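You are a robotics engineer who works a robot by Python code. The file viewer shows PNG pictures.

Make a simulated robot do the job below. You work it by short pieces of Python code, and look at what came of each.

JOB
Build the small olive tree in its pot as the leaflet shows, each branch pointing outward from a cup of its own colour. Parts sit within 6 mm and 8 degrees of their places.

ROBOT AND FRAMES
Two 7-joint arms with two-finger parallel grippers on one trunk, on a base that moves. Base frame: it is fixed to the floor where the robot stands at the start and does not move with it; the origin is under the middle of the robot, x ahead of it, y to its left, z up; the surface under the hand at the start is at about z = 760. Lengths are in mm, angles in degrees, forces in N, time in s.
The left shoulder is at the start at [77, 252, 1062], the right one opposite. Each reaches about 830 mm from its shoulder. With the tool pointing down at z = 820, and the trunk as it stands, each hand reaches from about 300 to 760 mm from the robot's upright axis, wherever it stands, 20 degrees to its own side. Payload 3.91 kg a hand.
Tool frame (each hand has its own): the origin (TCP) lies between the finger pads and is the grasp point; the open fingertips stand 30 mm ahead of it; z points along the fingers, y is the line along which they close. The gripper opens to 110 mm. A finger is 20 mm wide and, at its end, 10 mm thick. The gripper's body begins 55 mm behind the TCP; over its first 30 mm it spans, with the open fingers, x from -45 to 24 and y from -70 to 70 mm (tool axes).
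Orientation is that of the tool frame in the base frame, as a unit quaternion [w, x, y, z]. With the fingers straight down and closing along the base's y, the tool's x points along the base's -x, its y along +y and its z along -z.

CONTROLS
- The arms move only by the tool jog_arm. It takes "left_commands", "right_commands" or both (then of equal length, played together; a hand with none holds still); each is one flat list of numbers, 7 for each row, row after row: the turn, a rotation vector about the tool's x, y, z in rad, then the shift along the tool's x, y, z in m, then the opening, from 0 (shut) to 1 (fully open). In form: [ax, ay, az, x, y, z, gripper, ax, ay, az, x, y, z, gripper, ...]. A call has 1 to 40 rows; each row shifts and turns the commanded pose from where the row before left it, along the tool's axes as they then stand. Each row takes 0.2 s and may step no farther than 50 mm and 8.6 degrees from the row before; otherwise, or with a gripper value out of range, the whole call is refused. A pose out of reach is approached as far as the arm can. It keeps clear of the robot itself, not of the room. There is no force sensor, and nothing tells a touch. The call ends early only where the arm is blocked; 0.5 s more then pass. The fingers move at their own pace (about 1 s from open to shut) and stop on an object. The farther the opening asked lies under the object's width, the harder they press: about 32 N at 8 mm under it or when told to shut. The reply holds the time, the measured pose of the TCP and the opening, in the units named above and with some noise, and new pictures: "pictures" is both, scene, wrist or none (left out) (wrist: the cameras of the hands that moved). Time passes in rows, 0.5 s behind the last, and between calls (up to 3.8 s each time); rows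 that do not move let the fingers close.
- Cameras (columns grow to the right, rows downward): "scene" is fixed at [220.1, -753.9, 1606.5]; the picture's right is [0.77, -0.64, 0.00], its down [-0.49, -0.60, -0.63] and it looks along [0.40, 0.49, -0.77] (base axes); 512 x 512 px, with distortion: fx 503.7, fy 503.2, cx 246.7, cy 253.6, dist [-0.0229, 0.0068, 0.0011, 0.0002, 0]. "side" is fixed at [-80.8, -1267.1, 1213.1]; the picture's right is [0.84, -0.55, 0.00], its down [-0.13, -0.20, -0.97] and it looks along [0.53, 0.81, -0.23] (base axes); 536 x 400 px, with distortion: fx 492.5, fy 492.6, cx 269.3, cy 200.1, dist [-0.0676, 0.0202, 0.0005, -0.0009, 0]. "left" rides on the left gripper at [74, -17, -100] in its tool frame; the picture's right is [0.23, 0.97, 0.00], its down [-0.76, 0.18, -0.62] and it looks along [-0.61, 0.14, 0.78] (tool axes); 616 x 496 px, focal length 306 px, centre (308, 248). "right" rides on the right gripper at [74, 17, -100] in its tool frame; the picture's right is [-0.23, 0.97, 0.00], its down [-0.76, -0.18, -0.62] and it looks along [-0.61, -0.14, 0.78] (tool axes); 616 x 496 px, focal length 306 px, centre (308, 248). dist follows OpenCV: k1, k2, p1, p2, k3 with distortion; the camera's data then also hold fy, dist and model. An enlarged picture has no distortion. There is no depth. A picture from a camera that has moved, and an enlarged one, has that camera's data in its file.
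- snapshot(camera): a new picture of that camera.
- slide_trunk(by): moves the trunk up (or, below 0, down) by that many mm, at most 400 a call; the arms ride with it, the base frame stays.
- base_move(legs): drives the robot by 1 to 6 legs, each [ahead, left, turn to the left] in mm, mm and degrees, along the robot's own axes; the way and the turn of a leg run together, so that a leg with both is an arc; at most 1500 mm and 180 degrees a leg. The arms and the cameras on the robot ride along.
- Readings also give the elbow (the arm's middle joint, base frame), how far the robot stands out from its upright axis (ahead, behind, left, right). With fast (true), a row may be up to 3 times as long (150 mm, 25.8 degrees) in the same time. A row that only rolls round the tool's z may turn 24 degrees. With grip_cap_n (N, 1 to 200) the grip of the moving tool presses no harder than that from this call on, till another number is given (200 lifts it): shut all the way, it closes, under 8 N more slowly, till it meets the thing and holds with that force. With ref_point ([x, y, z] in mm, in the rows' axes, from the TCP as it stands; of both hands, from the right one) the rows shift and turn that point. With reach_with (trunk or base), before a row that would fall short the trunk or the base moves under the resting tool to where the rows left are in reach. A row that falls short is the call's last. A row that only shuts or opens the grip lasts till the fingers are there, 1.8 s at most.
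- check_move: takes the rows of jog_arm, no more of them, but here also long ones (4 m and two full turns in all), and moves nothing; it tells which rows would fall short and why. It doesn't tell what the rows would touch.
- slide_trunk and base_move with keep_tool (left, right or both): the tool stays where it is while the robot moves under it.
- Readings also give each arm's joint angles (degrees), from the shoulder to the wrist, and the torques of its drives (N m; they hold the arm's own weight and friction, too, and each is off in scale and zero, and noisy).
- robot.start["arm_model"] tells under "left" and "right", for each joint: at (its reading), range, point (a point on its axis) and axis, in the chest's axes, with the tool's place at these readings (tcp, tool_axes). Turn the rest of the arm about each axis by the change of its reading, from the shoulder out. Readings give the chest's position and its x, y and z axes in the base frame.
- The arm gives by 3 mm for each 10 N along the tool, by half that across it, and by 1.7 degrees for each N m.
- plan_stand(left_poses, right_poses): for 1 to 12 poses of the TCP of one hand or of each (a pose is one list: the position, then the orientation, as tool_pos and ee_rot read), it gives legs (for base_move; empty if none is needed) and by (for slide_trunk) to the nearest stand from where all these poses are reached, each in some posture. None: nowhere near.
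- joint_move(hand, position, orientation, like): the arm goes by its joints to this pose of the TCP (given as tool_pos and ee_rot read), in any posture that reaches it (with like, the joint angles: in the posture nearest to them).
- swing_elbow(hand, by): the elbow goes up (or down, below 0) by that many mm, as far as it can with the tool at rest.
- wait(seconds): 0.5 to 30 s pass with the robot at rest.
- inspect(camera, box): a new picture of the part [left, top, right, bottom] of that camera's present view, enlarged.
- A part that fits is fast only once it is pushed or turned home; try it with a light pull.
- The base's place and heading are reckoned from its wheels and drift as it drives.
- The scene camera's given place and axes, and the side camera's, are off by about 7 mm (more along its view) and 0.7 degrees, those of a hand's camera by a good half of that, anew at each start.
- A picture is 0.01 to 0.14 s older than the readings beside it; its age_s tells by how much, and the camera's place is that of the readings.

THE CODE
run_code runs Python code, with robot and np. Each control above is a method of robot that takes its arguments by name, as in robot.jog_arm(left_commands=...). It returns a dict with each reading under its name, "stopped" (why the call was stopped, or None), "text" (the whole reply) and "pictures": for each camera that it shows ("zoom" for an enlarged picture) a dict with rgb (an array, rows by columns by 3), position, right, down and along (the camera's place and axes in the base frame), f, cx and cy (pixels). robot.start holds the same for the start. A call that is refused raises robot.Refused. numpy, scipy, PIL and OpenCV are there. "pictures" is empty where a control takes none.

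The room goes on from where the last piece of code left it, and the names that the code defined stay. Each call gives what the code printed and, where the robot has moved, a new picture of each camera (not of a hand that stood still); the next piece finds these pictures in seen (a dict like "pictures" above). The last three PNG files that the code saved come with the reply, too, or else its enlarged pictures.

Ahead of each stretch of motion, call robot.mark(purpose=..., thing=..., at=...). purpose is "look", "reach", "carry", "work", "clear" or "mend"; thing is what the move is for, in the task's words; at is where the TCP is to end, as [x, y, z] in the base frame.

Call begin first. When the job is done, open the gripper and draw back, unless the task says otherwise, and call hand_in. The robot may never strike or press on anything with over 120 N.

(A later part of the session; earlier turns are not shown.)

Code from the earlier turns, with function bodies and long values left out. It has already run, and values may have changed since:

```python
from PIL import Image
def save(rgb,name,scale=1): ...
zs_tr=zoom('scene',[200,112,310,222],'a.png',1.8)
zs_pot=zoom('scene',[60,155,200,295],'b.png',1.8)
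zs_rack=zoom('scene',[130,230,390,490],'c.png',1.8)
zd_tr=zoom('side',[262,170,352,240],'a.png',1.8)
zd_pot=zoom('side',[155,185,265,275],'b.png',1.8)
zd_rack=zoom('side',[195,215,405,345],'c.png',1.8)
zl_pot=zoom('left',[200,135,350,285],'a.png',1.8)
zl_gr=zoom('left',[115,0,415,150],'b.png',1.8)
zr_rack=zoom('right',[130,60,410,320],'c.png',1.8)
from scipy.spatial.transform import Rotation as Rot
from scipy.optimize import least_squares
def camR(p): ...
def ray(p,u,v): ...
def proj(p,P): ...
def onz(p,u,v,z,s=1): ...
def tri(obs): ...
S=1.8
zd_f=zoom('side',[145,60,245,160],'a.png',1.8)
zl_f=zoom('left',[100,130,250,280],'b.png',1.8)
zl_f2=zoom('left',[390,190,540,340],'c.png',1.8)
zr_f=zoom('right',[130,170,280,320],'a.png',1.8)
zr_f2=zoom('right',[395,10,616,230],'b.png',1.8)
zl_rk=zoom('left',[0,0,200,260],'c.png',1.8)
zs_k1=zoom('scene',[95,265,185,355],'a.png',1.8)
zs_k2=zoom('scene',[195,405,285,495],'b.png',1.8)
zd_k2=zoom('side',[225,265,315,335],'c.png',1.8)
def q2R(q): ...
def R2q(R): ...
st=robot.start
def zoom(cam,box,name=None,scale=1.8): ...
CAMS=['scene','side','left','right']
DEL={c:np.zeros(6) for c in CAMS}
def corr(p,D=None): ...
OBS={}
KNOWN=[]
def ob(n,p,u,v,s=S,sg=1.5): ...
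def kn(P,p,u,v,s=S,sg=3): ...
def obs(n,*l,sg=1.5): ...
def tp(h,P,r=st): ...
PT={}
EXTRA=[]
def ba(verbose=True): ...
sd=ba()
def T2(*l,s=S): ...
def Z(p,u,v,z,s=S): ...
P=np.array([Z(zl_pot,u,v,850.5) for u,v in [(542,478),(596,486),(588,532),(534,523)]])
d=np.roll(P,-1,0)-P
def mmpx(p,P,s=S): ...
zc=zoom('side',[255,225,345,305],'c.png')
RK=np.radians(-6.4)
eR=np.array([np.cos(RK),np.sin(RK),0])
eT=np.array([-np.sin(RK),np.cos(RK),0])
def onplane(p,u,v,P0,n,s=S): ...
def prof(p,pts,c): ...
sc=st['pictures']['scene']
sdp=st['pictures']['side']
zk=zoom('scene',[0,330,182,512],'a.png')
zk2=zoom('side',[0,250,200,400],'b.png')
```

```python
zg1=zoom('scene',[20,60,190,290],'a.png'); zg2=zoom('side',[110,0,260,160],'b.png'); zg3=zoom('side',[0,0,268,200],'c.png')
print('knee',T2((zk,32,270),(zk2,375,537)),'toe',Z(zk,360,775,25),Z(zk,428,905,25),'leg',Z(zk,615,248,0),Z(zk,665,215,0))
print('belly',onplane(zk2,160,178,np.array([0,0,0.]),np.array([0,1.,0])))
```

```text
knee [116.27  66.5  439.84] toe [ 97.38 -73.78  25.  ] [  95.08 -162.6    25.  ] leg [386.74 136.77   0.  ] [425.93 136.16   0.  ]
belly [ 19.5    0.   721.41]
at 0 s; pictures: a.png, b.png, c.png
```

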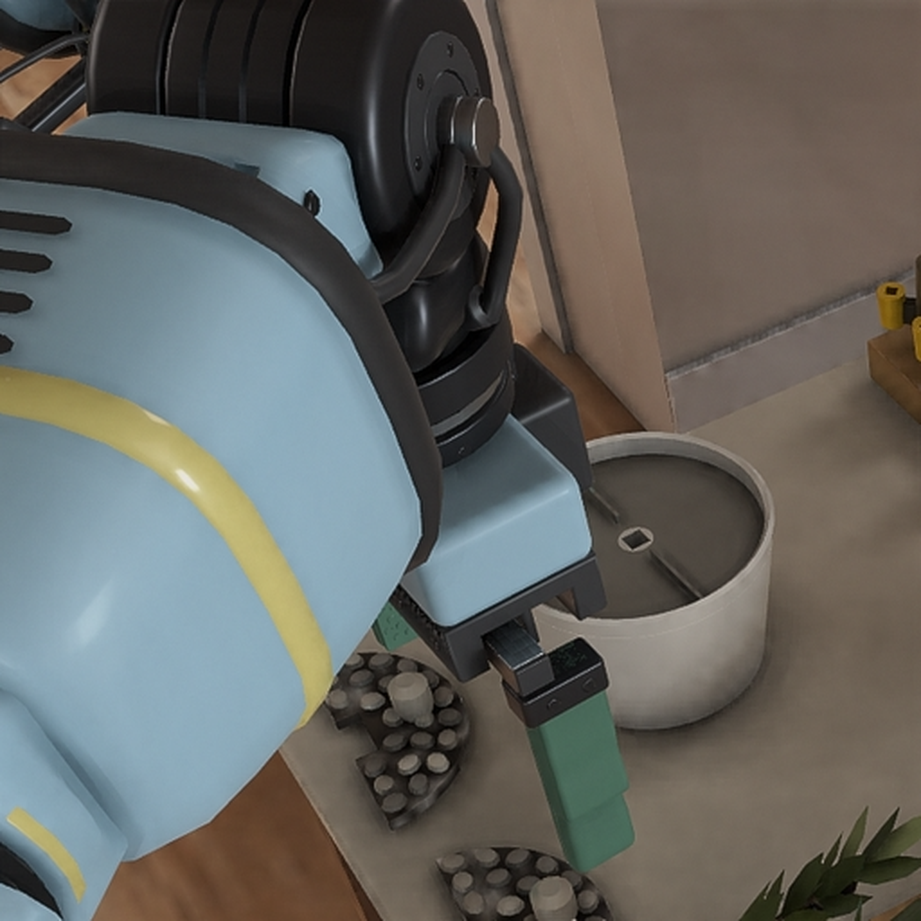

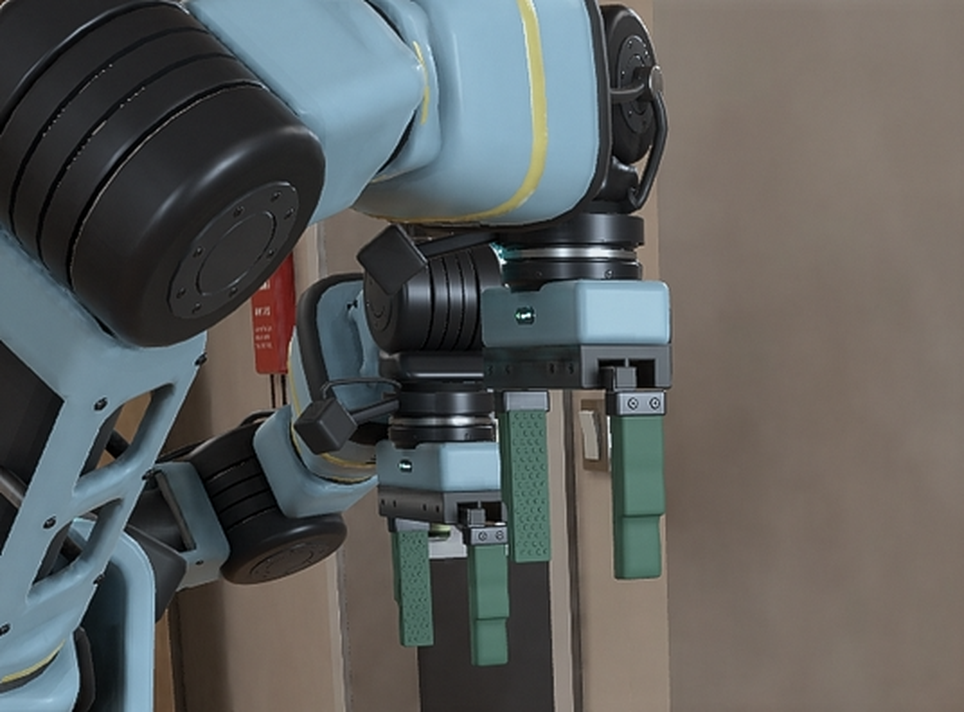

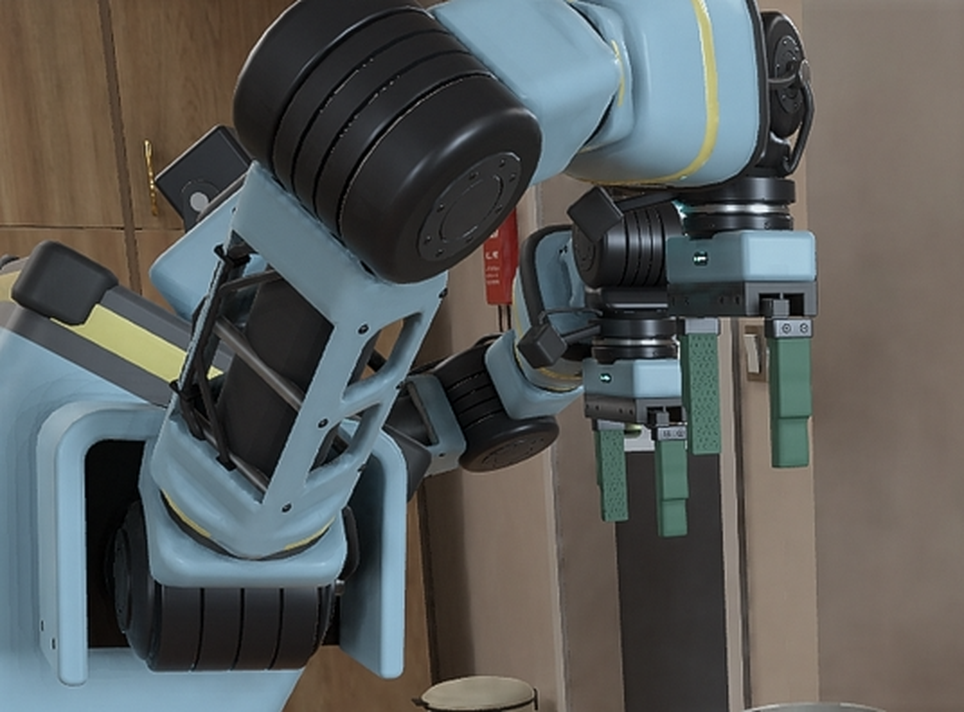

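```python
from PIL import ImageDraw
def boxedges(lo,hi):
    c=np.array([[x,y,z] for x in (lo[0],hi[0]) for y in (lo[1],hi[1]) for z in (lo[2],hi[2])],float)
    return [c[[i,j]] for i in range(8) for j in range(i) if bin(i^j).count('1')==1]
def circ(c,r,n=40,ax=None):
    t=np.linspace(0,2*np.pi,n+1); P=np.c_[r*np.cos(t),r*np.sin(t),0*t]
    if ax is not None: P=P@ax.T
    return P+np.array(c,float)
def overlay(p,lines,name,s=S,gain=1.0,crop=None):
    im=Image.fromarray(np.clip(p['rgb'].astype(float)*gain,0,255).astype(np.uint8)); im=im.resize((int(im.width*s),int(im.height*s)),Image.LANCZOS)
    d=ImageDraw.Draw(im); q=corr(p)
    for L,col in lines:
        uv=proj(q,np.array(L))*s-0.5; d.line([tuple(x) for x in uv],fill=col,width=1)
    if crop: im=im.crop(crop)
    im.save(name)
def totool(h,P,r=st): return (np.array(P)-r[h+'_tool_pos'])@q2R(r[h+'_ee_rot'])
Rr=q2R(st['right_ee_rot']); pr=np.array(st['right_tool_pos'])
L=[]
for lo,hi,col in [((-22.5,-53,-103),(22.5,53,-55),'red'),((-45,-20,-103),(-22.5,20,-60),'yellow'),((-10,-70,-45),(10,-55,3),'cyan'),((-10,-65,3),(10,-55,30),'cyan')]:
    L+=[(e@Rr.T+pr,col) for e in boxedges(lo,hi)]
L+=[(circ((0,0,z),32)@Rr.T+pr,'lime') for z in (-108,-133)]
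zg1b=zoom('scene',[80,130,165,215]); 
overlay(zg1b,L,'a.png',gain=1.6); overlay(zd_f,L,'b.png',gain=1.3)
for u,v in [(365,258),(398,226),(428,258),(395,295)]: print(totool('right',onplane(zg2,u,v,pr+[0,19,0],np.array([0,1.,0]))))
```

```text
[  92.27   19.   -112.01]
[  75.88   19.   -126.33]
[  62.27   19.   -112.74]
[ 79.04  19.   -96.14]
at 0 s; pictures: a.png, b.png
```

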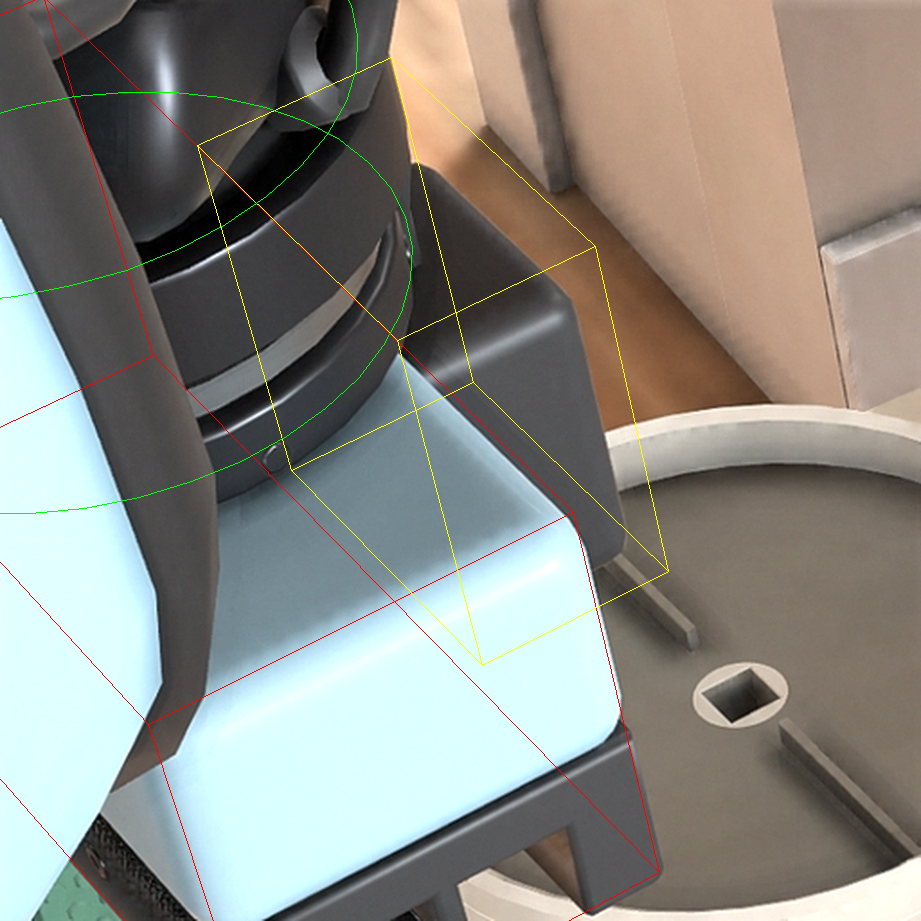

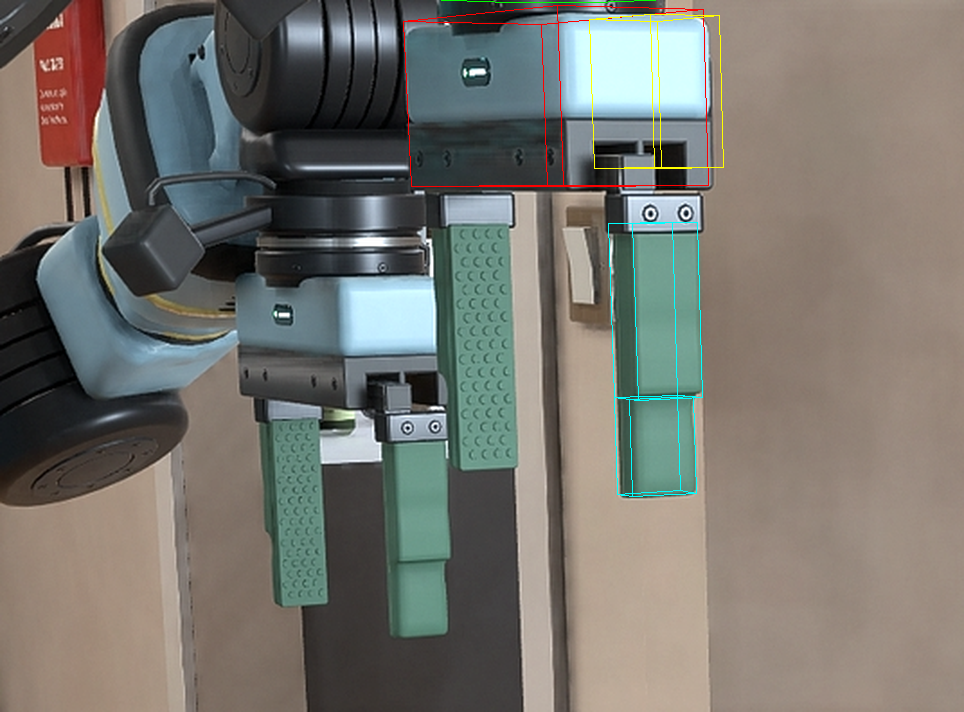

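```python
AM=st['arm_model']
def rotm(a,th):
    a=np.asarray(a,float); K=np.array([[0,-a[2],a[1]],[a[2],0,-a[0]],[-a[1],a[0],0]]); return np.eye(3)+np.sin(th)*K+(1-np.cos(th))*K@K
ARM={}
for h in ('left','right'):
    m=AM[h]; ax=np.array(m['axis']); ax/=np.linalg.norm(ax,axis=1)[:,None]
    U,_,Vt=np.linalg.svd(np.array(m['tool_axes']).T)
    ARM[h]=dict(at=np.array(m['at']),lo=np.array(m['range'])[:,0],hi=np.array(m['range'])[:,1],pt=np.array(m['point']),ax=ax,tcp=np.array(m['tcp']),R=U@Vt)
def chest_of(r):
    U,_,Vt=np.linalg.svd(np.array(r['chest axes']).T); return np.array(r['chest position'],float),U@Vt
def fk(h,q,ch):
    A=ARM[h]; t,R=ch[0].copy(),ch[1].copy(); P=[];AX=[]
    for i in range(7):
        P.append(R@A['pt'][i]+t); AX.append(R@A['ax'][i])
        Ri=rotm(A['ax'][i],np.radians(q[i]-A['at'][i]))
        t=t+R@(A['pt'][i]-Ri@A['pt'][i]); R=R@Ri
    return R@A['tcp']+t,R@A['R'],np.array(P),np.array(AX)
ch0=chest_of(st)
for h in ('left','right'):
    p,R,P,AX=fk(h,st[h+'_joint angles'],ch0); print(p,st[h+'_tool_pos']);print(R);print(P)
    p,R,P,AX=fk(h,np.zeros(7),(np.zeros(3),np.eye(3))); print('zero',p,R.round(2).tolist());print(np.c_[P,AX])
r=robot.plan_stand(left_poses=[[838,83,870,0,0,1,0],[822,-153,870,0,0,1,0],[570,3,1150,0,0,1,0],[570,3,920,0,0,1,0]]); print(r['text'])
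r=robot.check_move(left_commands=[0,0,0,-0.4,0.0,0.18,1]); print(r['text'])
```

```text
[ 432.1    13.06 1068.54] [430.9, 13.6, 1069.2]
[[-1. -0. -0.]
 [-0.  1.  0.]
 [ 0.  0. -1.]]
[[  76.91  182.2  1061.83]
 [  76.91  252.2  1061.83]
 [ 173.94  271.03 1075.87]
 [ 403.62  288.47 1122.  ]
 [ 432.71  202.08 1169.53]
 [ 432.24   13.1  1258.47]
 [ 432.23   13.11 1203.46]]
zero [  20.    251.81 -829.97] [[-1.0, -0.0, 0.0], [-0.0, 1.0, -0.0], [-0.0, -0.0, -1.0]]
[[  20.    182.      0.      0.     -1.      0.  ]
 [  20.    252.      0.      1.      0.      0.  ]
 [  19.99  251.95  -99.83   -0.      0.      1.  ]
 [  49.92  251.95 -332.83    0.     -1.      0.  ]
 [  19.97  251.9  -431.17    0.      0.      1.  ]
 [  20.01  251.85 -640.04    0.     -1.      0.  ]
 [  20.    251.89 -695.05   -0.      0.      1.  ]]
[ 367.53 -319.17 1149.34] [366.8, -319.2, 1148.7]
[[-1. -0.  0.]
 [-0.  1. -0.]
 [-0. -0. -1.]]
[[  76.91 -181.8  1061.83]
 [  76.91 -251.8  1061.83]
 [  83.05 -329.19 1124.64]
 [ 122.66 -498.47 1282.57]
 [ 208.6  -452.8  1315.53]
 [ 367.33 -319.07 1339.38]
 [ 367.37 -319.07 1284.36]]
zero [  20.19 -252.08 -830.05] [[-1.0, -0.0, 0.0], [-0.0, 1.0, -0.0], [-0.0, -0.0, -1.0]]
[[  20.   -182.      0.      0.     -1.      0.  ]
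 [  20.   -252.      0.     -1.      0.     -0.  ]
 [  20.03 -252.    -99.86    0.      0.     -1.  ]
 [  50.05 -251.99 -332.81    0.     -1.     -0.  ]
 [  20.1  -252.01 -431.09    0.     -0.     -1.  ]
 [  20.17 -252.   -640.01    0.     -1.      0.  ]
 [  20.16 -251.99 -695.03    0.     -0.     -1.  ]]
legs: [[150.0, -150.0, 0.0], [0.0, 0.0, -30.0]]
by: -100.0
left hand would fall short: row 1 (row 1: the arm would meet the robot's body; short by 186.0 mm and 0.0 degrees; no clear posture reaches the last pose from here; it does with the base 300.0 mm ahead and 0.0 to the left; with reach_with the robot looks for a place from which the rows are in reach)
at 0 s; pictures: scene, side
```

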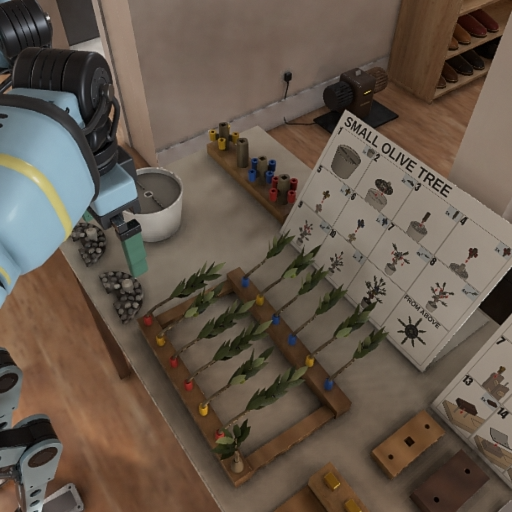

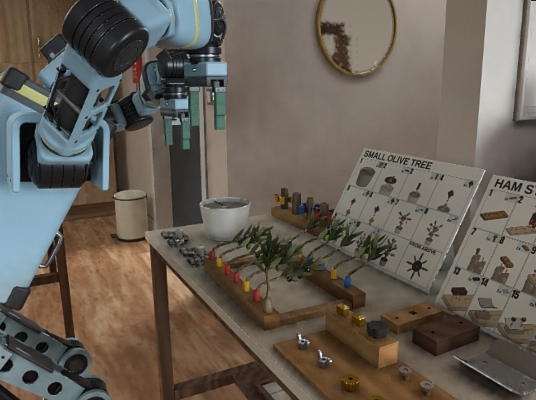

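```python
def Rx(t): c,s=np.cos(t),np.sin(t); return np.array([[1,0,0],[0,c,-s],[0,s,c]])
def Ry(t): c,s=np.cos(t),np.sin(t); return np.array([[c,0,s],[0,1,0],[-s,0,c]])
def Rz(t): c,s=np.cos(t),np.sin(t); return np.array([[c,-s,0],[s,c,0],[0,0,1]])
rad=np.radians; deg=np.degrees
def HR(al,th):
    a,t=rad(al),rad(th)
    z=-np.array([np.sin(t)*np.cos(a),np.sin(t)*np.sin(a),np.cos(t)]); x=np.array([np.cos(t)*np.cos(a),np.cos(t)*np.sin(a),-np.sin(t)])
    return np.c_[x,np.cross(z,x),z]
LO=ARM['left']['lo'];HI=ARM['left']['hi']
MI=np.diag([1,-1,1.]); T0=np.diag([-1,1,-1.])
def wrap(a): return (a+180)%360-180
PSI=np.arange(-180,180,4.)
def ik_all(h,p,R,ch,psi=PSI):
    """returns q (n,7), elbow (n,3), wrist, psi ; all branches within limits"""
    W=p-190*R[:,2]
    w=ch[1].T@(W-ch[0]); Rc=ch[1].T@R
    if h=='right': w=MI@w; Rc=MI@Rc@MI
    d=w-np.array([20,252,0.]); D=np.linalg.norm(d)
    u=np.array([30,0,-333.]); f=np.array([-30,0,-307.]); lu,lf=np.linalg.norm(u),np.linalg.norm(f)
    c=(D*D-lu*lu-lf*lf)/(2*lu*lf)
    if abs(c)>1: return np.zeros((0,7)),np.zeros((0,3)),W,np.zeros(0)
    q4=np.arccos(c)+np.arctan2(30,333)+np.arctan2(30,307)
    R4=Ry(-q4); w0=u+R4@f; a0=w0/np.linalg.norm(w0); b0=u-(u@a0)*a0; b0/=np.linalg.norm(b0); B0=np.c_[a0,b0,np.cross(a0,b0)]
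    a=d/D; up=ch[1].T@np.array([0,0,1.]); b=-(up-(up@a)*a); b/=np.linalg.norm(b); cc=np.cross(a,b)
    ps=rad(psi); bb=np.cos(ps)[:,None]*b+np.sin(ps)[:,None]*cc
    B=np.stack([np.tile(a,(len(ps),1)),bb,np.cross(a,bb)],-1); R3=B@B0.T
    E=np.array([20,252,0.])+R3@u
    if h=='right': E=E@MI
    E=E@ch[1].T+ch[0]
    e=Rot.from_matrix(R3).as_euler('YXZ',degrees=True); q123=np.c_[-e[:,0],e[:,1],e[:,2]]
    Rw=np.transpose(R3@R4,(0,2,1))@(Rc@T0); e=Rot.from_matrix(Rw).as_euler('ZYZ',degrees=True); q567=np.c_[e[:,0],-e[:,1],e[:,2]]
    Q=[];EE=[];PP=[]
    for s in (q123,np.c_[wrap(q123[:,0]+180),wrap(180-q123[:,1]),wrap(q123[:,2]+180)]):
        for t in (q567,np.c_[wrap(q567[:,0]+180),-q567[:,1],wrap(q567[:,2]+180)]):
            q=np.c_[s,np.full(len(ps),deg(q4)),t]
            if h=='right': q[:,5]*=-1
            ok=((q>=LO)&(q<=HI)).all(1); Q.append(q[ok]);EE.append(E[ok]);PP.append(psi[ok])
    return np.concatenate(Q),np.concatenate(EE),W,np.concatenate(PP)
for h in ('left','right'):
    Q,E,W,ps=ik_all(h,np.array(st[h+'_tool_pos']),q2R(st[h+'_ee_rot']),ch0)
    i=np.argmin(np.abs(Q-st[h+'_joint angles']).sum(1)); print(Q[i],st[h+'_joint angles'],E[i],ps[i],len(Q),fk(h,Q[i],ch0)[0])
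    print(np.c_[ps,Q,E][::3].round(0))
```

```text
[ 132.74   11.88  -67.47   96.77  104.14 -112.8    89.69] [130.5, 10.9, -64.9, 96.5, 102.2, -115.2, 90.2] [ 400.86  293.66 1133.46] 80.0 26 [ 430.72   13.31 1069.32]
[[  80.  133.   12.  -67.   97.  104. -113.   90.  401.  294. 1133.]
 [  92.  141.   14.  -78.   97.  111. -104.   87.  387.  307. 1175.]
 [ 104.  150.   16.  -88.   97.  118.  -95.   83.  367.  312. 1216.]
 [ 116.  159.   15.  -99.   97.  125.  -88.   78.  344.  309. 1255.]
 [ 128.  168.   13. -110.   97.  133.  -80.   72.  317.  298. 1290.]
 [  88.  138.   14.  -74.   97.  -71.  107.  -92.  392.  303. 1161.]
 [ 100.  147.   15.  -85.   97.  -65.   98.  -96.  374.  311. 1202.]
 [ 112.  156.   15.  -96.   97.  -57.   90. -100.  352.  311. 1242.]
 [ 124.  165.   14. -106.   97.  -49.   83. -106.  326.  303. 1279.]]
[ 26.73 129.12  36.39 112.39 136.91  96.47  40.22] [26.7, 129.2, 36.4, 112.2, 136.9, -96.5, 40.1] [ 122.53 -498.93 1282.36] 112.0 28 [ 334.53 -346.38 1523.85]
[[  84.   -9.  117.   84.  112.  127.  114.   57.  198. -534. 1195.]
 [  96.   10.  120.   60.  112.  131.  106.   50.  163. -526. 1233.]
 [ 108.   23.  127.   41.  112.  135.   99.   43.  132. -507. 1270.]
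 [ 120.   32.  135.   28.  112.  141.   92.   35.  105. -479. 1305.]
 [ 132.   37.  143.   17.  112.  147.   86.   27.   84. -443. 1336.]
 [  88.   -2.  118.   75.  112.  -52. -112. -125.  186. -532. 1208.]
 [ 100.   15.  122.   53.  112.  -48. -104. -132.  152. -521. 1246.]
 [ 112.   27.  129.   36.  112.  -43.  -96. -140.  123. -499. 1282.]
 [ 124.   34.  137.   24.  112.  -37.  -90. -148.   98. -468. 1316.]
 [ 136.   38.  146.   14.  112.  -31.  -84. -156.   79. -429. 1345.]]
at 0 s; pictures: none, as the robot has not moved
```

```python
import inspect as _i
_ik_old=ik_all
def ik_all(h,p,R,ch,psi=PSI):
    Q,E,W,ps=_ik_old(h,p,R,ch,psi)
    if h=='right' and len(Q): Q=Q.copy(); Q[:,5]*=-1
    return Q,E,W,ps
def sdbox(P,lo,hi):
    lo=np.array(lo,float);hi=np.array(hi,float); q=np.abs(P-(lo+hi)/2)-(hi-lo)/2
    return np.linalg.norm(np.maximum(q,0),axis=-1)+np.minimum(q.max(-1),0)
def sdcap(P,a,b,r):
    a=np.array(a,float);b=np.array(b,float); t=np.clip((P-a)@(b-a)/max((b-a)@(b-a),1e-9),0,1); return np.linalg.norm(P-a-t[:,None]*(b-a),axis=1)-r
def sdcyl(P,r,z0,z1):
    q=np.c_[np.hypot(P[:,0],P[:,1])-r,np.abs(P[:,2]-(z0+z1)/2)-(z1-z0)/2]; return np.linalg.norm(np.maximum(q,0),axis=1)+np.minimum(q.max(1),0)
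def hand_parts(h,p,R,w,P):
    L=(P-p)@R; A=L.copy(); A[:,1]=np.abs(A[:,1]); cy=-19 if h=='left' else 19
    return dict(fing=np.minimum(sdbox(A,(-10,w/2,3),(10,w/2+10,30)),sdbox(A,(-10.5,w/2,-55),(10.5,w/2+15,3))),
        body=sdbox(L,(-23.5,-53,-102),(23.5,53,-55)),prot=sdbox(L,(-45,-19,-98),(-22,19,-58)),
        flange=sdcyl(L,34,-190,-102),cam=np.minimum(sdcap(L,(77.5,cy,-112),(77.5,cy,-112),18),sdcap(L,(77,cy,-115),(30,cy/2,-125),9)))
def hand_clear(h,p,R,w,P): return {k:round(float(v.min()),1) for k,v in hand_parts(h,p,R,w,P).items()}
def cylpts(c,r,z0,z1,n=20,dz=3):
    zs=np.linspace(z0,z1,max(2,int((z1-z0)/dz)+1)); t=np.linspace(0,2*np.pi,n,endpoint=False)
    return np.array([[c[0]+r*np.cos(a),c[1]+r*np.sin(a),z] for z in zs for a in t])
STEM={'R':[(1,21),(5,27),(20,33),(57,38),(98,46),(127,52)],'Y':[(1,21),(6,28),(23,35),(56,43),(100,62)],'B':[(1,21),(5,28),(51,49),(72,70)]}
LEAF={'R':[(57,40),(72,58),(87,69),(108,76),(131,68),(147,67),(171,61),(165,39),(130,33),(99,24),(74,22)],
      'Y':[(56,43),(70,65),(83,81),(97,92),(120,86),(138,80),(135,58),(100,45),(76,29)],
      'B':[(51,49),(52,70),(56,90),(69,102),(100,98),(117,77),(96,59)]}
def densify(L,step=4,closed=False):
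    L=np.array(L,float); 
    if closed: L=np.r_[L,L[:1]]
    return np.concatenate([np.linspace(a,b,max(2,int(np.linalg.norm(b-a)/step)+1)) for a,b in zip(L[:-1],L[1:])])
def branch_local(c,parts='csl'):
    out=[]
    if 'c' in parts: out.append(cylpts((0,0),7,0,21,12))
    if 's' in parts:
        s=densify(STEM[c]); out+= [np.c_[s[:,0],0*s[:,0]+dy,s[:,1]+dz] for dy,dz in ((3,0),(-3,0),(0,3),(0,-3))]
    if 'l' in parts:
        l=densify(LEAF[c],6,True); m=l.mean(0)
        for dy,k in ((0,1),(10,.97),(-10,.97),(20,.75),(-20,.75)): ll=m+(l-m)*k; out.append(np.c_[ll[:,0],0*ll[:,0]+dy,ll[:,1]])
    return np.concatenate(out)
def branch_at(c,pos,beta,parts='csl'): return branch_local(c,parts)@Rz(rad(beta)).T+pos
C0=np.array([570.4,2.8,850.5])
CUPZ={'R':116.5,'Y':186.5,'B':256.5}; CUPA={'R':[0,90,180,270],'Y':[45,135,225,315],'B':[0,90,180,270]}
def cup_pos(c,b): return C0+[29*np.cos(rad(b)),29*np.sin(rad(b)),CUPZ[c]]
def tree_pts():
    out=[cylpts(C0,r,C0[2]+70*i,C0[2]+70*i+70,24) for i,r in enumerate([15,14.3,13,12.2])]
    for c in 'RYB':
        for b in CUPA[c]:
            q=cup_pos(c,b); out.append(cylpts(q,9,q[2]-25,q[2],16)); out.append(cylpts((q+C0)/2,5,q[2]-22,q[2]-6,8))
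    return np.concatenate(out)
TREE=tree_pts()
def grasp_pose(pos,beta,th,phi=0,gx=-3,gz=22,hz=13,r=0):
    R=HR(beta+phi,th); G=np.array(pos,float)+[r*np.cos(rad(beta)),r*np.sin(rad(beta)),hz]
    return G-R@np.array([gx,0,gz]),R
for c,b in (('R',180),('Y',135),('B',180)):
  for th in {'R':(28,31,34,37),'Y':(15,20,25,30),'B':(0,10)}[c]:
    for gx,gz,hz in ((-3,22,13),(-5,23,14)):
        p,R=grasp_pose(cup_pos(c,b),b,th,0,gx,gz,hz)
        cl={}
        for dz in (0,7,14,21):
            for k,v in hand_clear('left',p+[0,0,dz],R,14,TREE[TREE[:,2]>cup_pos(c,b)[2]+1]).items(): cl[k]=min(cl.get(k,99),v)
        own=hand_clear('left',p,R,14,branch_at(c,cup_pos(c,b),b,'l'))
        print(c,th,gx,gz,cl,'| leaves cam',own['cam'],'body',own['body'])
```

```text
R 28 -3 22 {'fing': 0.0, 'body': 9.7, 'prot': -6.1, 'flange': 21.8, 'cam': 80.7} | leaves cam 9.3 body 16.3
R 28 -5 23 {'fing': 0.1, 'body': 11.5, 'prot': -4.5, 'flange': 24.1, 'cam': 82.9} | leaves cam 11.0 body 15.4
R 31 -3 22 {'fing': 0.1, 'body': 13.8, 'prot': -2.7, 'flange': 28.3, 'cam': 86.5} | leaves cam 3.4 body 12.1
R 31 -5 23 {'fing': 0.3, 'body': 15.7, 'prot': -0.9, 'flange': 30.5, 'cam': 88.7} | leaves cam 4.3 body 11.0
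R 34 -3 22 {'fing': 0.1, 'body': 18.0, 'prot': 1.1, 'flange': 34.6, 'cam': 92.0} | leaves cam -2.5 body 8.0
R 34 -5 23 {'fing': 0.7, 'body': 19.9, 'prot': 3.1, 'flange': 36.9, 'cam': 94.2} | leaves cam -1.8 body 6.7
R 37 -3 22 {'fing': 0.1, 'body': 22.2, 'prot': 5.7, 'flange': 40.9, 'cam': 97.2} | leaves cam -7.6 body 3.9
R 37 -5 23 {'fing': 1.2, 'body': 24.1, 'prot': 7.8, 'flange': 43.1, 'cam': 99} | leaves cam -7.3 body 2.5
Y 15 -3 22 {'fing': -2.1, 'body': 16.9, 'prot': 6.6, 'flange': 51.0, 'cam': 93.1} | leaves cam 16.6 body 29.0
Y 15 -5 23 {'fing': -0.4, 'body': 19.1, 'prot': 8.6, 'flange': 53.1, 'cam': 95.7} | leaves cam 18.5 body 28.0
Y 20 -3 22 {'fing': -1.2, 'body': 23.3, 'prot': 10.2, 'flange': 55.5, 'cam': 98.4} | leaves cam 9.5 body 21.9
Y 20 -5 23 {'fing': 0.1, 'body': 25.2, 'prot': 12.4, 'flange': 57.8, 'cam': 99} | leaves cam 11.2 body 20.8
Y 25 -3 22 {'fing': -0.4, 'body': 25.3, 'prot': 15.9, 'flange': 60.9, 'cam': 99} | leaves cam 1.8 body 15.0
Y 25 -5 23 {'fing': 0.1, 'body': 27.4, 'prot': 18.3, 'flange': 63.2, 'cam': 99} | leaves cam 3.4 body 13.6
Y 30 -3 22 {'fing': 0.1, 'body': 28.4, 'prot': 22.6, 'flange': 67.1, 'cam': 99} | leaves cam -5.0 body 8.1
Y 30 -5 23 {'fing': 0.2, 'body': 30.6, 'prot': 25.0, 'flange': 69.3, 'cam': 99} | leaves cam -4.2 body 6.6
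B 0 -3 22 {'fing': 10.9, 'body': 66.5, 'prot': 69.5, 'flange': 99, 'cam': 99} | leaves cam 29.7 body 28.9
B 0 -5 23 {'fing': 12.8, 'body': 68.5, 'prot': 71.5, 'flange': 99, 'cam': 99} | leaves cam 31.9 body 27.6
B 10 -3 22 {'fing': 9.7, 'body': 69.6, 'prot': 72.6, 'flange': 99, 'cam': 99} | leaves cam 17.0 body 15.1
B 10 -5 23 {'fing': 11.7, 'body': 71.6, 'prot': 74.6, 'flange': 99, 'cam': 99} | leaves cam 18.8 body 13.3
at 0 s; pictures: none, as the robot has not moved
```

```python
LF_BL=np.array([772.8,-200.3,761]);LF_BR=np.array([739.5,-620,761]);LF_TL=np.array([909.3,-219.9,1027.])
LEAFLET=np.array([LF_BL+a*(LF_BR-LF_BL)+b*(LF_TL-LF_BL) for a in np.linspace(0,1,25) for b in np.linspace(0,1,18)])
def arm_clear(h,q,ch,P):
    p,R,J,AX=fk(h,q,ch); W=J[5]; f=AX[4]*(1 if h=='left' else -1)  # points from wrist to elbow
    d=[sdcap(P,W-35*AX[5],W+35*AX[5],50).min(), sdcap(P,W+70*f,W+170*f,62).min(), sdcap(P,W+170*f,J[3],52).min(), sdcap(P,J[3]-25*AX[3],J[3]+25*AX[3],68).min(), sdcap(P,J[1],J[3],60).min()]
    return min(d)
def margin(Q): return np.minimum(Q-LO,HI-Q).min(-1)
def chest_at(bx,by,hd=0,z=1072.5,pitch=32.26,cx=60):
    return np.array([bx,by,0])+Rz(rad(hd))@[cx,0,z],Rz(rad(hd))@Ry(rad(pitch))
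RACKPOS={'n%d'%i:np.r_[PT['n%d'%i][:2],790.5] for i in range(6)}; RACKPOS.update({'f%d'%i:np.r_[PT['f%d'%i][:2],790.5] for i in range(6)})
RCOL=dict(n0='R',n1='Y',n2='R',n3='R',n4='Y',n5='R',f0='B',f1='Y',f2='B',f3='B',f4='Y',f5='B')
TH={'R':32,'Y':24,'B':0}
OBST=np.r_[TREE[::6],LEAFLET]
def evalpose(h,p,R,ch,obst=OBST,sgn=-1):
    Q,E,W,ps=ik_all(h,p,R,ch,np.arange(-180,180,10.))
    k=(np.sign(Q[:,5])==sgn) if len(Q) else []
    Q=Q[k]
    if not len(Q): return -99,None
    m=margin(Q); idx=np.argsort(-m)[:6]
    sc=[min(m[i],arm_clear(h,Q[i],ch,obst)/2) for i in idx]
    i=int(np.argmax(sc)); return round(sc[i]),Q[idx[i]]
for chk in (dict(),dict(z=1200,pitch=15,cx=30)):
  print(chk)
  for bx,by in ((0,0),(60,-150),(120,-150),(60,-250),(120,-250)):
    ch=chest_at(bx,by,**chk); print('base',bx,by)
    for h in ('left','right'):
        s=' '.join('%s:%d'%(n,evalpose(h,*grasp_pose(RACKPOS[n],-6.4,TH[RCOL[n]]),ch)[0]) for n in RACKPOS)
        t=' '.join('%s%d:%d'%(c,b,evalpose(h,*grasp_pose(cup_pos(c,b)+[0,0,20],b,TH[c]),ch)[0]) for c in 'RYB' for b in CUPA[c])
        print('  ',h[0],s,'\n     ',t)
```

```text
{}
base 0 0
   l n0:-99 n1:-99 n2:-99 n3:-99 n4:-99 n5:-99 f0:-99 f1:-99 f2:-99 f3:-99 f4:-99 f5:-99 
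      R0:-99 R90:36 R180:25 R270:-99 Y45:10 Y135:29 Y225:14 Y315:-99 B0:-99 B90:10 B180:9 B270:7
   r n0:29 n1:25 n2:24 n3:24 n4:23 n5:19 f0:35 f1:13 f2:24 f3:17 f4:-99 f5:27 
      R0:-99 R90:-99 R180:25 R270:37 Y45:-99 Y135:14 Y225:29 Y315:9 B0:-99 B90:5 B180:9 B270:10
base 60 -150
   l n0:5 n1:9 n2:0 n3:-99 n4:-99 n5:-99 f0:7 f1:-99 f2:-99 f3:-99 f4:-99 f5:-99 
      R0:7 R90:33 R180:14 R270:12 Y45:14 Y135:25 Y225:12 Y315:3 B0:8 B90:7 B180:8 B270:7
   r n0:35 n1:25 n2:27 n3:25 n4:19 n5:26 f0:36 f1:26 f2:36 f3:36 f4:23 f5:33 
      R0:-99 R90:-99 R180:11 R270:32 Y45:-99 Y135:-99 Y225:24 Y315:2 B0:-99 B90:-99 B180:-99 B270:-99
base 120 -150
   l n0:-18 n1:-17 n2:-1 n3:-99 n4:-99 n5:-99 f0:-19 f1:-99 f2:-99 f3:-99 f4:-99 f5:-99 
      R0:12 R90:29 R180:4 R270:8 Y45:16 Y135:20 Y225:10 Y315:3 B0:7 B90:7 B180:8 B270:8
   r n0:23 n1:13 n2:15 n3:13 n4:7 n5:14 f0:37 f1:32 f2:30 f3:29 f4:27 f5:32 
      R0:-99 R90:-99 R180:10 R270:35 Y45:-99 Y135:-99 Y225:24 Y315:17 B0:-99 B90:-99 B180:5 B270:8
base 60 -250
   l n0:5 n1:11 n2:13 n3:10 n4:2 n5:-99 f0:5 f1:-99 f2:8 f3:-99 f4:-99 f5:-99 
      R0:4 R90:30 R180:11 R270:9 Y45:10 Y135:31 Y225:8 Y315:2 B0:6 B90:7 B180:8 B270:7
   r n0:35 n1:34 n2:33 n3:28 n4:19 n5:23 f0:36 f1:27 f2:36 f3:36 f4:26 f5:37 
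      R0:-99 R90:-99 R180:-99 R270:15 Y45:-99 Y135:-99 Y225:6 Y315:-99 B0:-99 B90:-99 B180:-99 B270:-99
base 120 -250
   l n0:-11 n1:-2 n2:-7 n3:10 n4:2 n5:-99 f0:-12 f1:5 f2:7 f3:2 f4:-99 f5:-99 
      R0:8 R90:34 R180:0 R270:9 Y45:13 Y135:22 Y225:10 Y315:-99 B0:8 B90:12 B180:12 B270:8
   r n0:35 n1:22 n2:21 n3:16 n4:7 n5:10 f0:36 f1:34 f2:34 f3:30 f4:30 f5:27 
      R0:-99 R90:-99 R180:-99 R270:18 Y45:-99 Y135:-99 Y225:8 Y315:-99 B0:-99 B90:-99 B180:-99 B270:-99
{'z': 1200, 'pitch': 15, 'cx': 30}
base 0 0
   l n0:-99 n1:-99 n2:-99 n3:-99 n4:-99 n5:-99 f0:-99 f1:-99 f2:-99 f3:-99 f4:-99 f5:-99 
      R0:-99 R90:37 R180:35 R270:-99 Y45:20 Y135:48 Y225:20 Y315:-99 B0:17 B90:26 B180:26 B270:17
   r n0:32 n1:33 n2:28 n3:22 n4:20 n5:20 f0:28 f1:-99 f2:17 f3:20 f4:-99 f5:33 
      R0:-99 R90:-99 R180:35 R270:37 Y45:-99 Y135:19 Y225:47 Y315:20 B0:15 B90:16 B180:26 B270:26
base 60 -150
   l n0:15 n1:8 n2:-99 n3:-99 n4:-99 n5:-99 f0:-99 f1:-99 f2:-99 f3:-99 f4:-99 f5:-99 
      R0:13 R90:36 R180:15 R270:15 Y45:28 Y135:27 Y225:31 Y315:1 B0:28 B90:26 B180:27 B270:27
   r n0:37 n1:37 n2:36 n3:34 n4:34 n5:32 f0:42 f1:27 f2:44 f3:42 f4:16 f5:29 
      R0:-99 R90:-99 R180:11 R270:32 Y45:-99 Y135:-99 Y225:25 Y315:6 B0:-99 B90:-99 B180:4 B270:7
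base 120 -150
   l n0:12 n1:11 n2:-99 n3:-99 n4:-99 n5:-99 f0:5 f1:-99 f2:-99 f3:-99 f4:-99 f5:-99 
      R0:20 R90:31 R180:4 R270:8 Y45:30 Y135:14 Y225:24 Y315:8 B0:27 B90:27 B180:28 B270:19
   r n0:38 n1:29 n2:32 n3:30 n4:23 n5:31 f0:40 f1:32 f2:42 f3:44 f4:26 f5:35 
      R0:-99 R90:-99 R180:10 R270:35 Y45:-99 Y135:-99 Y225:26 Y315:18 B0:4 B90:-99 B180:9 B270:14
base 60 -250
   l n0:16 n1:21 n2:16 n3:5 n4:-99 n5:-99 f0:20 f1:-99 f2:-99 f3:-99 f4:-99 f5:-99 
      R0:12 R90:35 R180:12 R270:17 Y45:23 Y135:28 Y225:27 Y315:3 B0:25 B90:26 B180:24 B270:27
   r n0:32 n1:38 n2:37 n3:38 n4:34 n5:34 f0:32 f1:24 f2:41 f3:42 f4:27 f5:43 
      R0:-99 R90:-99 R180:-99 R270:13 Y45:-99 Y135:-99 Y225:7 Y315:-99 B0:-99 B90:-99 B180:-99 B270:-99
base 120 -250
   l n0:7 n1:4 n2:14 n3:9 n4:1 n5:-99 f0:3 f1:-99 f2:7 f3:-99 f4:-99 f5:-99 
      R0:18 R90:35 R180:0 R270:8 Y45:24 Y135:16 Y225:16 Y315:3 B0:25 B90:21 B180:22 B270:24
   r n0:34 n1:37 n2:37 n3:33 n4:23 n5:28 f0:37 f1:34 f2:39 f3:40 f4:32 f5:42 
      R0:-99 R90:-99 R180:-99 R270:18 Y45:-99 Y135:-99 Y225:8 Y315:-99 B0:-99 B90:-99 B180:-99 B270:-99
at 0 s; pictures: none, as the robot has not moved
```

```python
def fitcirc(P):
    A=np.c_[2*P[:,:2],np.ones(len(P))]; s=np.linalg.lstsq(A,(P[:,:2]**2).sum(1),rcond=None)[0]; r=np.sqrt(s[2]+s[0]**2+s[1]**2)
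    return s[:2],r,np.hypot(*(P[:,:2]-s[:2]).T)-r
zt=768.5
A=np.array([Z(zl_gr,u,v,zt) for u,v in [(664,140),(822,210),(920,256),(1063,325)]]); print('A flat',A)
arc=np.array([Z(zl_gr,u,v,zt) for u,v in [(664,140),(657,290),(690,365),(760,432),(850,459),(920,450),(1000,405),(1063,325)]]); print(fitcirc(arc))
B=np.array([Z(zs_k1,u,v,zt) for u,v in [(32,97),(122,272),(184,395),(283,586)]]); print('B flat',B)
B2=np.array([Z(zl_gr,u,v,zt) for u,v in [(351,45),(528,129)]]); print(B2)
arc=np.array([Z(zl_gr,u,v,zt) for u,v in [(44,10),(90,115),(170,208),(250,265),(340,283),(420,268),(490,210),(528,129)]]); print(fitcirc(arc))
arc=np.array([Z(zs_k1,u,v,zt) for u,v in [(32,97),(200,66),(300,78),(430,150),(486,260),(470,420),(400,510),(283,586)]]); print(fitcirc(arc))
for nm,P in (('A',A),('B',B)):
    d=P[-1]-P[0]; print(nm,'dir',deg(np.arctan2(d[1],d[0])),np.linalg.norm(d),'mid',(P[0]+P[-1])/2)
rim=np.array([Z(zl_pot,u,v,861) for u,v in [(192,470),(245,345),(380,235),(550,205),(720,245),(860,360),(911,520),(860,670),(720,768),(570,792),(400,750),(260,640)]]); print('rim',fitcirc(rim))
print(PT['knobA'],PT['knobB'])
zA=zoom('scene',[55,205,140,290],'a.png'); zA2=zoom('side',[155,205,245,272],'b.png')
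```

```text
A flat [[390.21 -14.78 768.5 ]
 [396.38  35.   768.5 ]
 [401.08  67.8  768.5 ]
 [408.81 118.56 768.5 ]]
(array([397.76,  51.89]), np.float64(67.61246327406886), array([-0.51,  0.75,  0.23, -0.44, -0.39,  0.05,  0.34, -0.03]))
B flat [[ 396.53  -54.    768.5 ]
 [ 388.82 -104.55  768.5 ]
 [ 383.46 -138.3   768.5 ]
 [ 375.91 -188.6   768.5 ]]
[[ 388.73 -104.28  768.5 ]
 [ 396.64  -53.68  768.5 ]]
(array([ 382.9, -120.5]), np.float64(68.44414422860223), array([ 0.02,  0.3 , -0.65,  0.46, -0.35,  0.22,  0.22, -0.23]))
(array([ 383.51, -121.64]), np.float64(68.40832118331913), array([ 0.47, -0.16, -0.15, -0.18, -0.71,  1.21,  0.51, -1.02]))
A dir 82.06104097078718 134.63623779955316 mid [399.51  51.89 768.5 ]
B dir -98.70961811968125 136.16775125241242 mid [ 386.22 -121.3   768.5 ]
rim (array([570.29,   2.48]), np.float64(71.02404247811641), array([ 2.04, -0.5 , -0.5 , -0.54, -0.04,  0.23,  0.07,  0.56,  0.01, -0.23, -0.85, -0.31]))
[439.69  46.25 793.08] [ 426.65 -127.84  793.89]
at 0 s; pictures: a.png, b.png
```

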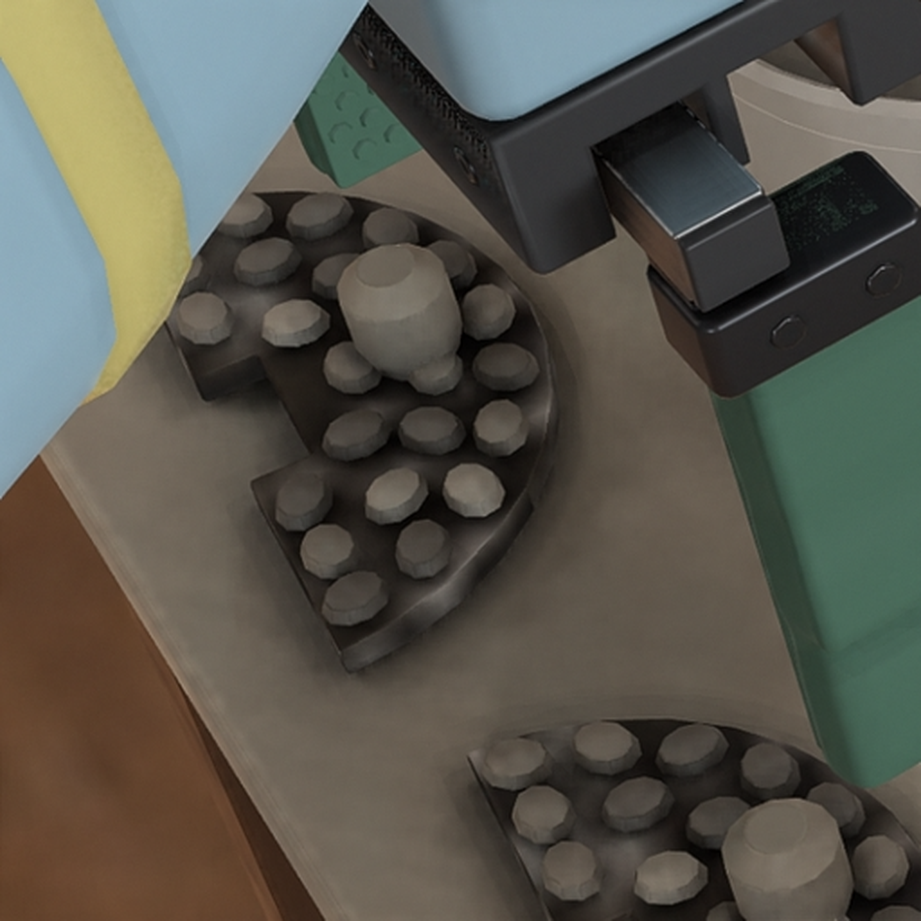

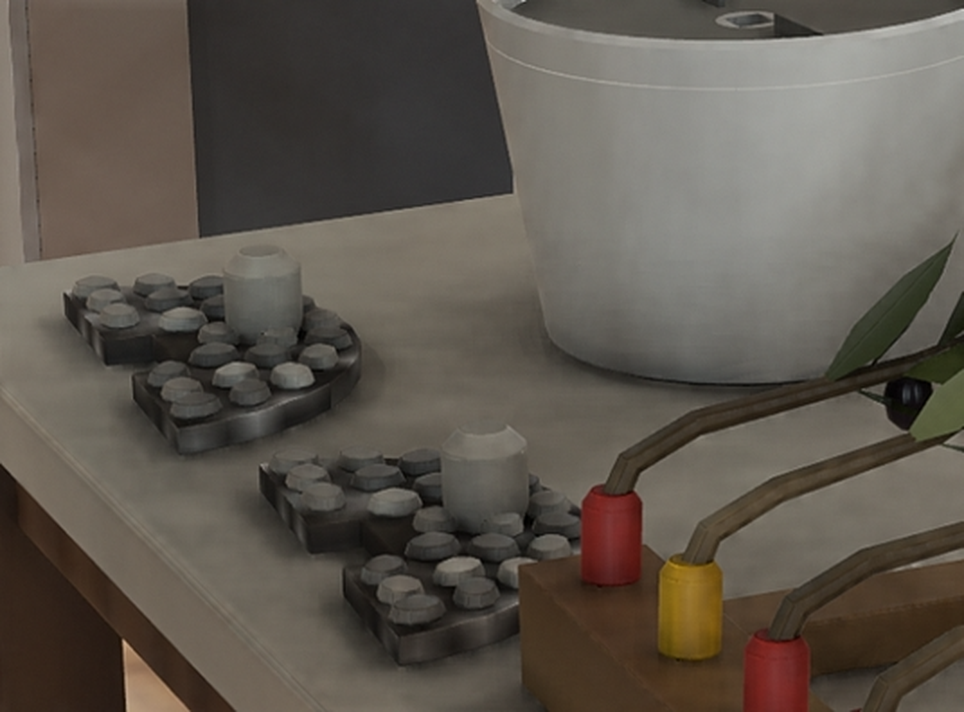

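```python
from scipy.spatial.transform import Slerp
CMD={h:[np.array(st[h+'_tool_pos'],float),q2R(st[h+'_ee_rot']),1.0] for h in ('left','right')}
LAST=dict(st); LOG=[]
def rv(R): return Rot.from_matrix(R).as_rotvec()
def slerp(Ra,Rb,t): return Ra@Rot.from_rotvec(rv(Ra.T@Rb)*t).as_matrix()
def plan(h,wps,v=42,w=8.0,acc=0.34,start=None):
    """wps: list of dict(p,R,g,b (blend mm),v). returns poses per row"""
    p0,R0,g0=start or CMD[h]; K=[dict(p=np.array(p0,float),R=R0,g=g0,b=0)]
    for x in wps:
        x=dict(x); x['p']=np.array(x.get('p',K[-1]['p']),float); x.setdefault('R',K[-1]['R']); x.setdefault('g',K[-1]['g']); x.setdefault('b',30); K.append(x)
    n=len(K)-1; Ls=[np.linalg.norm(K[i+1]['p']-K[i]['p']) for i in range(n)]
    def pos(s):
        i=min(int(s),n-1); t=s-i; p=K[i]['p']+(K[i+1]['p']-K[i]['p'])*t
        for j in (i,i+1):
            if 0<j<n and Ls[j-1]>1e-6 and Ls[j]>1e-6:
                a=min(K[j]['b']/Ls[j-1],.5); c=min(K[j]['b']/Ls[j],.5)
                if a>0 and j-a<=s<=j+c:
                    u=(s-(j-a))/a*.5 if s<j else .5+(s-j)/c*.5
                    A=K[j]['p']+(K[j-1]['p']-K[j]['p'])*a; B=K[j]['p']+(K[j+1]['p']-K[j]['p'])*c
                    return (1-u)**2*A+2*u*(1-u)*K[j]['p']+u*u*B
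        return p
    def rot(s): i=min(int(s),n-1); return slerp(K[i]['R'],K[i+1]['R'],s-i)
    def gr(s): i=min(int(s),n-1); return K[i]['g']+(K[i+1]['g']-K[i]['g'])*(s-i)
    ss=np.linspace(0,n,n*60+1); P=np.array([pos(s) for s in ss]); dl=np.linalg.norm(np.diff(P,axis=0),axis=1)
    seg=np.minimum((ss[:-1]+1e-9).astype(int),n-1)
    da=np.array([deg(np.linalg.norm(rv(K[i]['R'].T@K[i+1]['R'])))/60 for i in range(n)])[seg]
    du=np.maximum(np.maximum(dl/v,da/w),1e-7)
    vs=np.array([K[i+1].get('v',v) for i in range(n)])[seg]; lim=np.minimum(1,du/np.maximum(dl/vs,1e-9))
    sp=np.r_[0,np.minimum(lim[:-1],lim[1:]),0]
    for i in range(len(du)): sp[i+1]=min(sp[i+1],np.sqrt(sp[i]**2+2*acc*du[i]))
    for i in range(len(du))[::-1]: sp[i]=min(sp[i],np.sqrt(sp[i+1]**2+2*acc*du[i]))
    T=np.r_[0,np.cumsum(2*du/np.maximum(sp[:-1]+sp[1:],1e-9))]; N=max(1,int(np.ceil(T[-1])))
    sr=np.interp(np.linspace(0,T[-1],N+1)[1:],T,ss)
    return [(pos(s),rot(s),gr(s)) for s in sr]
def rows_of(h,poses,start=None):
    p,R,g=start or CMD[h]; out=[]
    for p2,R2,g2 in poses:
        out+=list(rv(R.T@R2))+list(R.T@(p2-p)/1000)+[float(np.clip(g2,0,1))]; p,R=p2,R2
    return [float(x) for x in out]
def note_read(r):
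    LAST.update({k:v for k,v in r.items() if k not in('pictures','text')})
    for k,p in r.get('pictures',{}).items(): p['cam']=k
    LOG.append(dict(r={k:v for k,v in r.items() if k not in ('text','pictures')},cmd={h:list(CMD[h]) for h in CMD}))
def meas(h,r=None): r=r or LAST; return np.array(r[h+'_tool_pos'],float),q2R(r[h+'_ee_rot'])
def report(h):
    p,R=meas(h); pf,Rf,_,_=fk(h,LAST[h+'_joint angles'],chest_of(LAST))
    print(h,'t',LAST['t'],'pos',p,'err',p-CMD[h][0],'rot',deg(rv(R@CMD[h][1].T)),'fk',pf-CMD[h][0],'grip',LAST[h+'_grip_width'],'\n   q',LAST[h+'_joint angles'],'elbow',LAST[h+'_elbow'],'tq',LAST[h+'_joint torques'],'stopped',LAST['stopped'])
def run(h,poses,quiet=False,**kw):
    for i in range(0,len(poses),40):
        ch=poses[i:i+40]; r=robot.jog_arm(**{h+'_commands':rows_of(h,ch)},**kw); CMD[h]=list(ch[-1]); note_read(r)
        if r['stopped']: print('STOPPED',r['text']); raise RuntimeError('stopped')
    if not quiet: report(h)
    return r
def check(h,poses,start=None):
    k=int(np.ceil(len(poses)/40)); ps=poses[::-1][::k][::-1]
    t=robot.check_move(**{h+'_commands':rows_of(h,ps,start)})['text']; print(t); return t
def go(h,wps,**kw):
    pk={k:kw.pop(k) for k in ('v','w','acc') if k in kw}
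    return run(h,plan(h,wps,**pk),**kw)
def grip(h,g,**kw): return run(h,[(CMD[h][0],CMD[h][1],g)],**kw)
def mark(purpose,thing,at): robot.mark(purpose=purpose,thing=thing,at=[float(round(x,1)) for x in at])
kA=PT['knobA'].copy(); RA=HR(172,0)
ps=plan('left',[dict(p=[kA[0],kA[1],850],R=RA,g=45/110)])
check('left',ps); print(len(ps))
mark('reach','first gravel half',[kA[0],kA[1],806])
r=run('left',ps)
zl1=zoom('left',[200,60,460,270],'a.png')
p,R=meas('left'); print('cam in tool',(zl1['position']-p)@R,(zl1['position']-CMD['left'][0])@CMD['left'][1], camR(zl1)@R)
print('start',(zl_f['position']-st['left_tool_pos'])@q2R(st['left_ee_rot']),camR(zl_f)@q2R(st['left_ee_rot']))
```

```text
every row is in reach
9
left t 2.5 pos [440.8  46.1 849.6] err [ 1.11 -0.15 -0.4 ] rot [-0.11  0.12  0.43] fk [ 1.18 -1.24 -2.3 ] grip 44.5 
   q [121.0, 22.3, -93.0, 109.4, 88.0, -87.1, 79.6] elbow [395.7, 351.5, 1055.9] tq [11.32, 0.4, 5.9, 1.13, 0.05, 0.24, -0.31] stopped None
cam in tool [  74.36  -18.24 -100.52] [  72.91  -18.58 -100.3 ] [[ 0.23  0.97 -0.  ]
 [-0.76  0.18 -0.62]
 [-0.61  0.14  0.78]]
start [  71.87  -17.44 -101.1 ] [[ 0.23  0.97 -0.  ]
 [-0.76  0.18 -0.62]
 [-0.61  0.14  0.78]]
at 3 s; pictures: scene, left, side, a.png
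```

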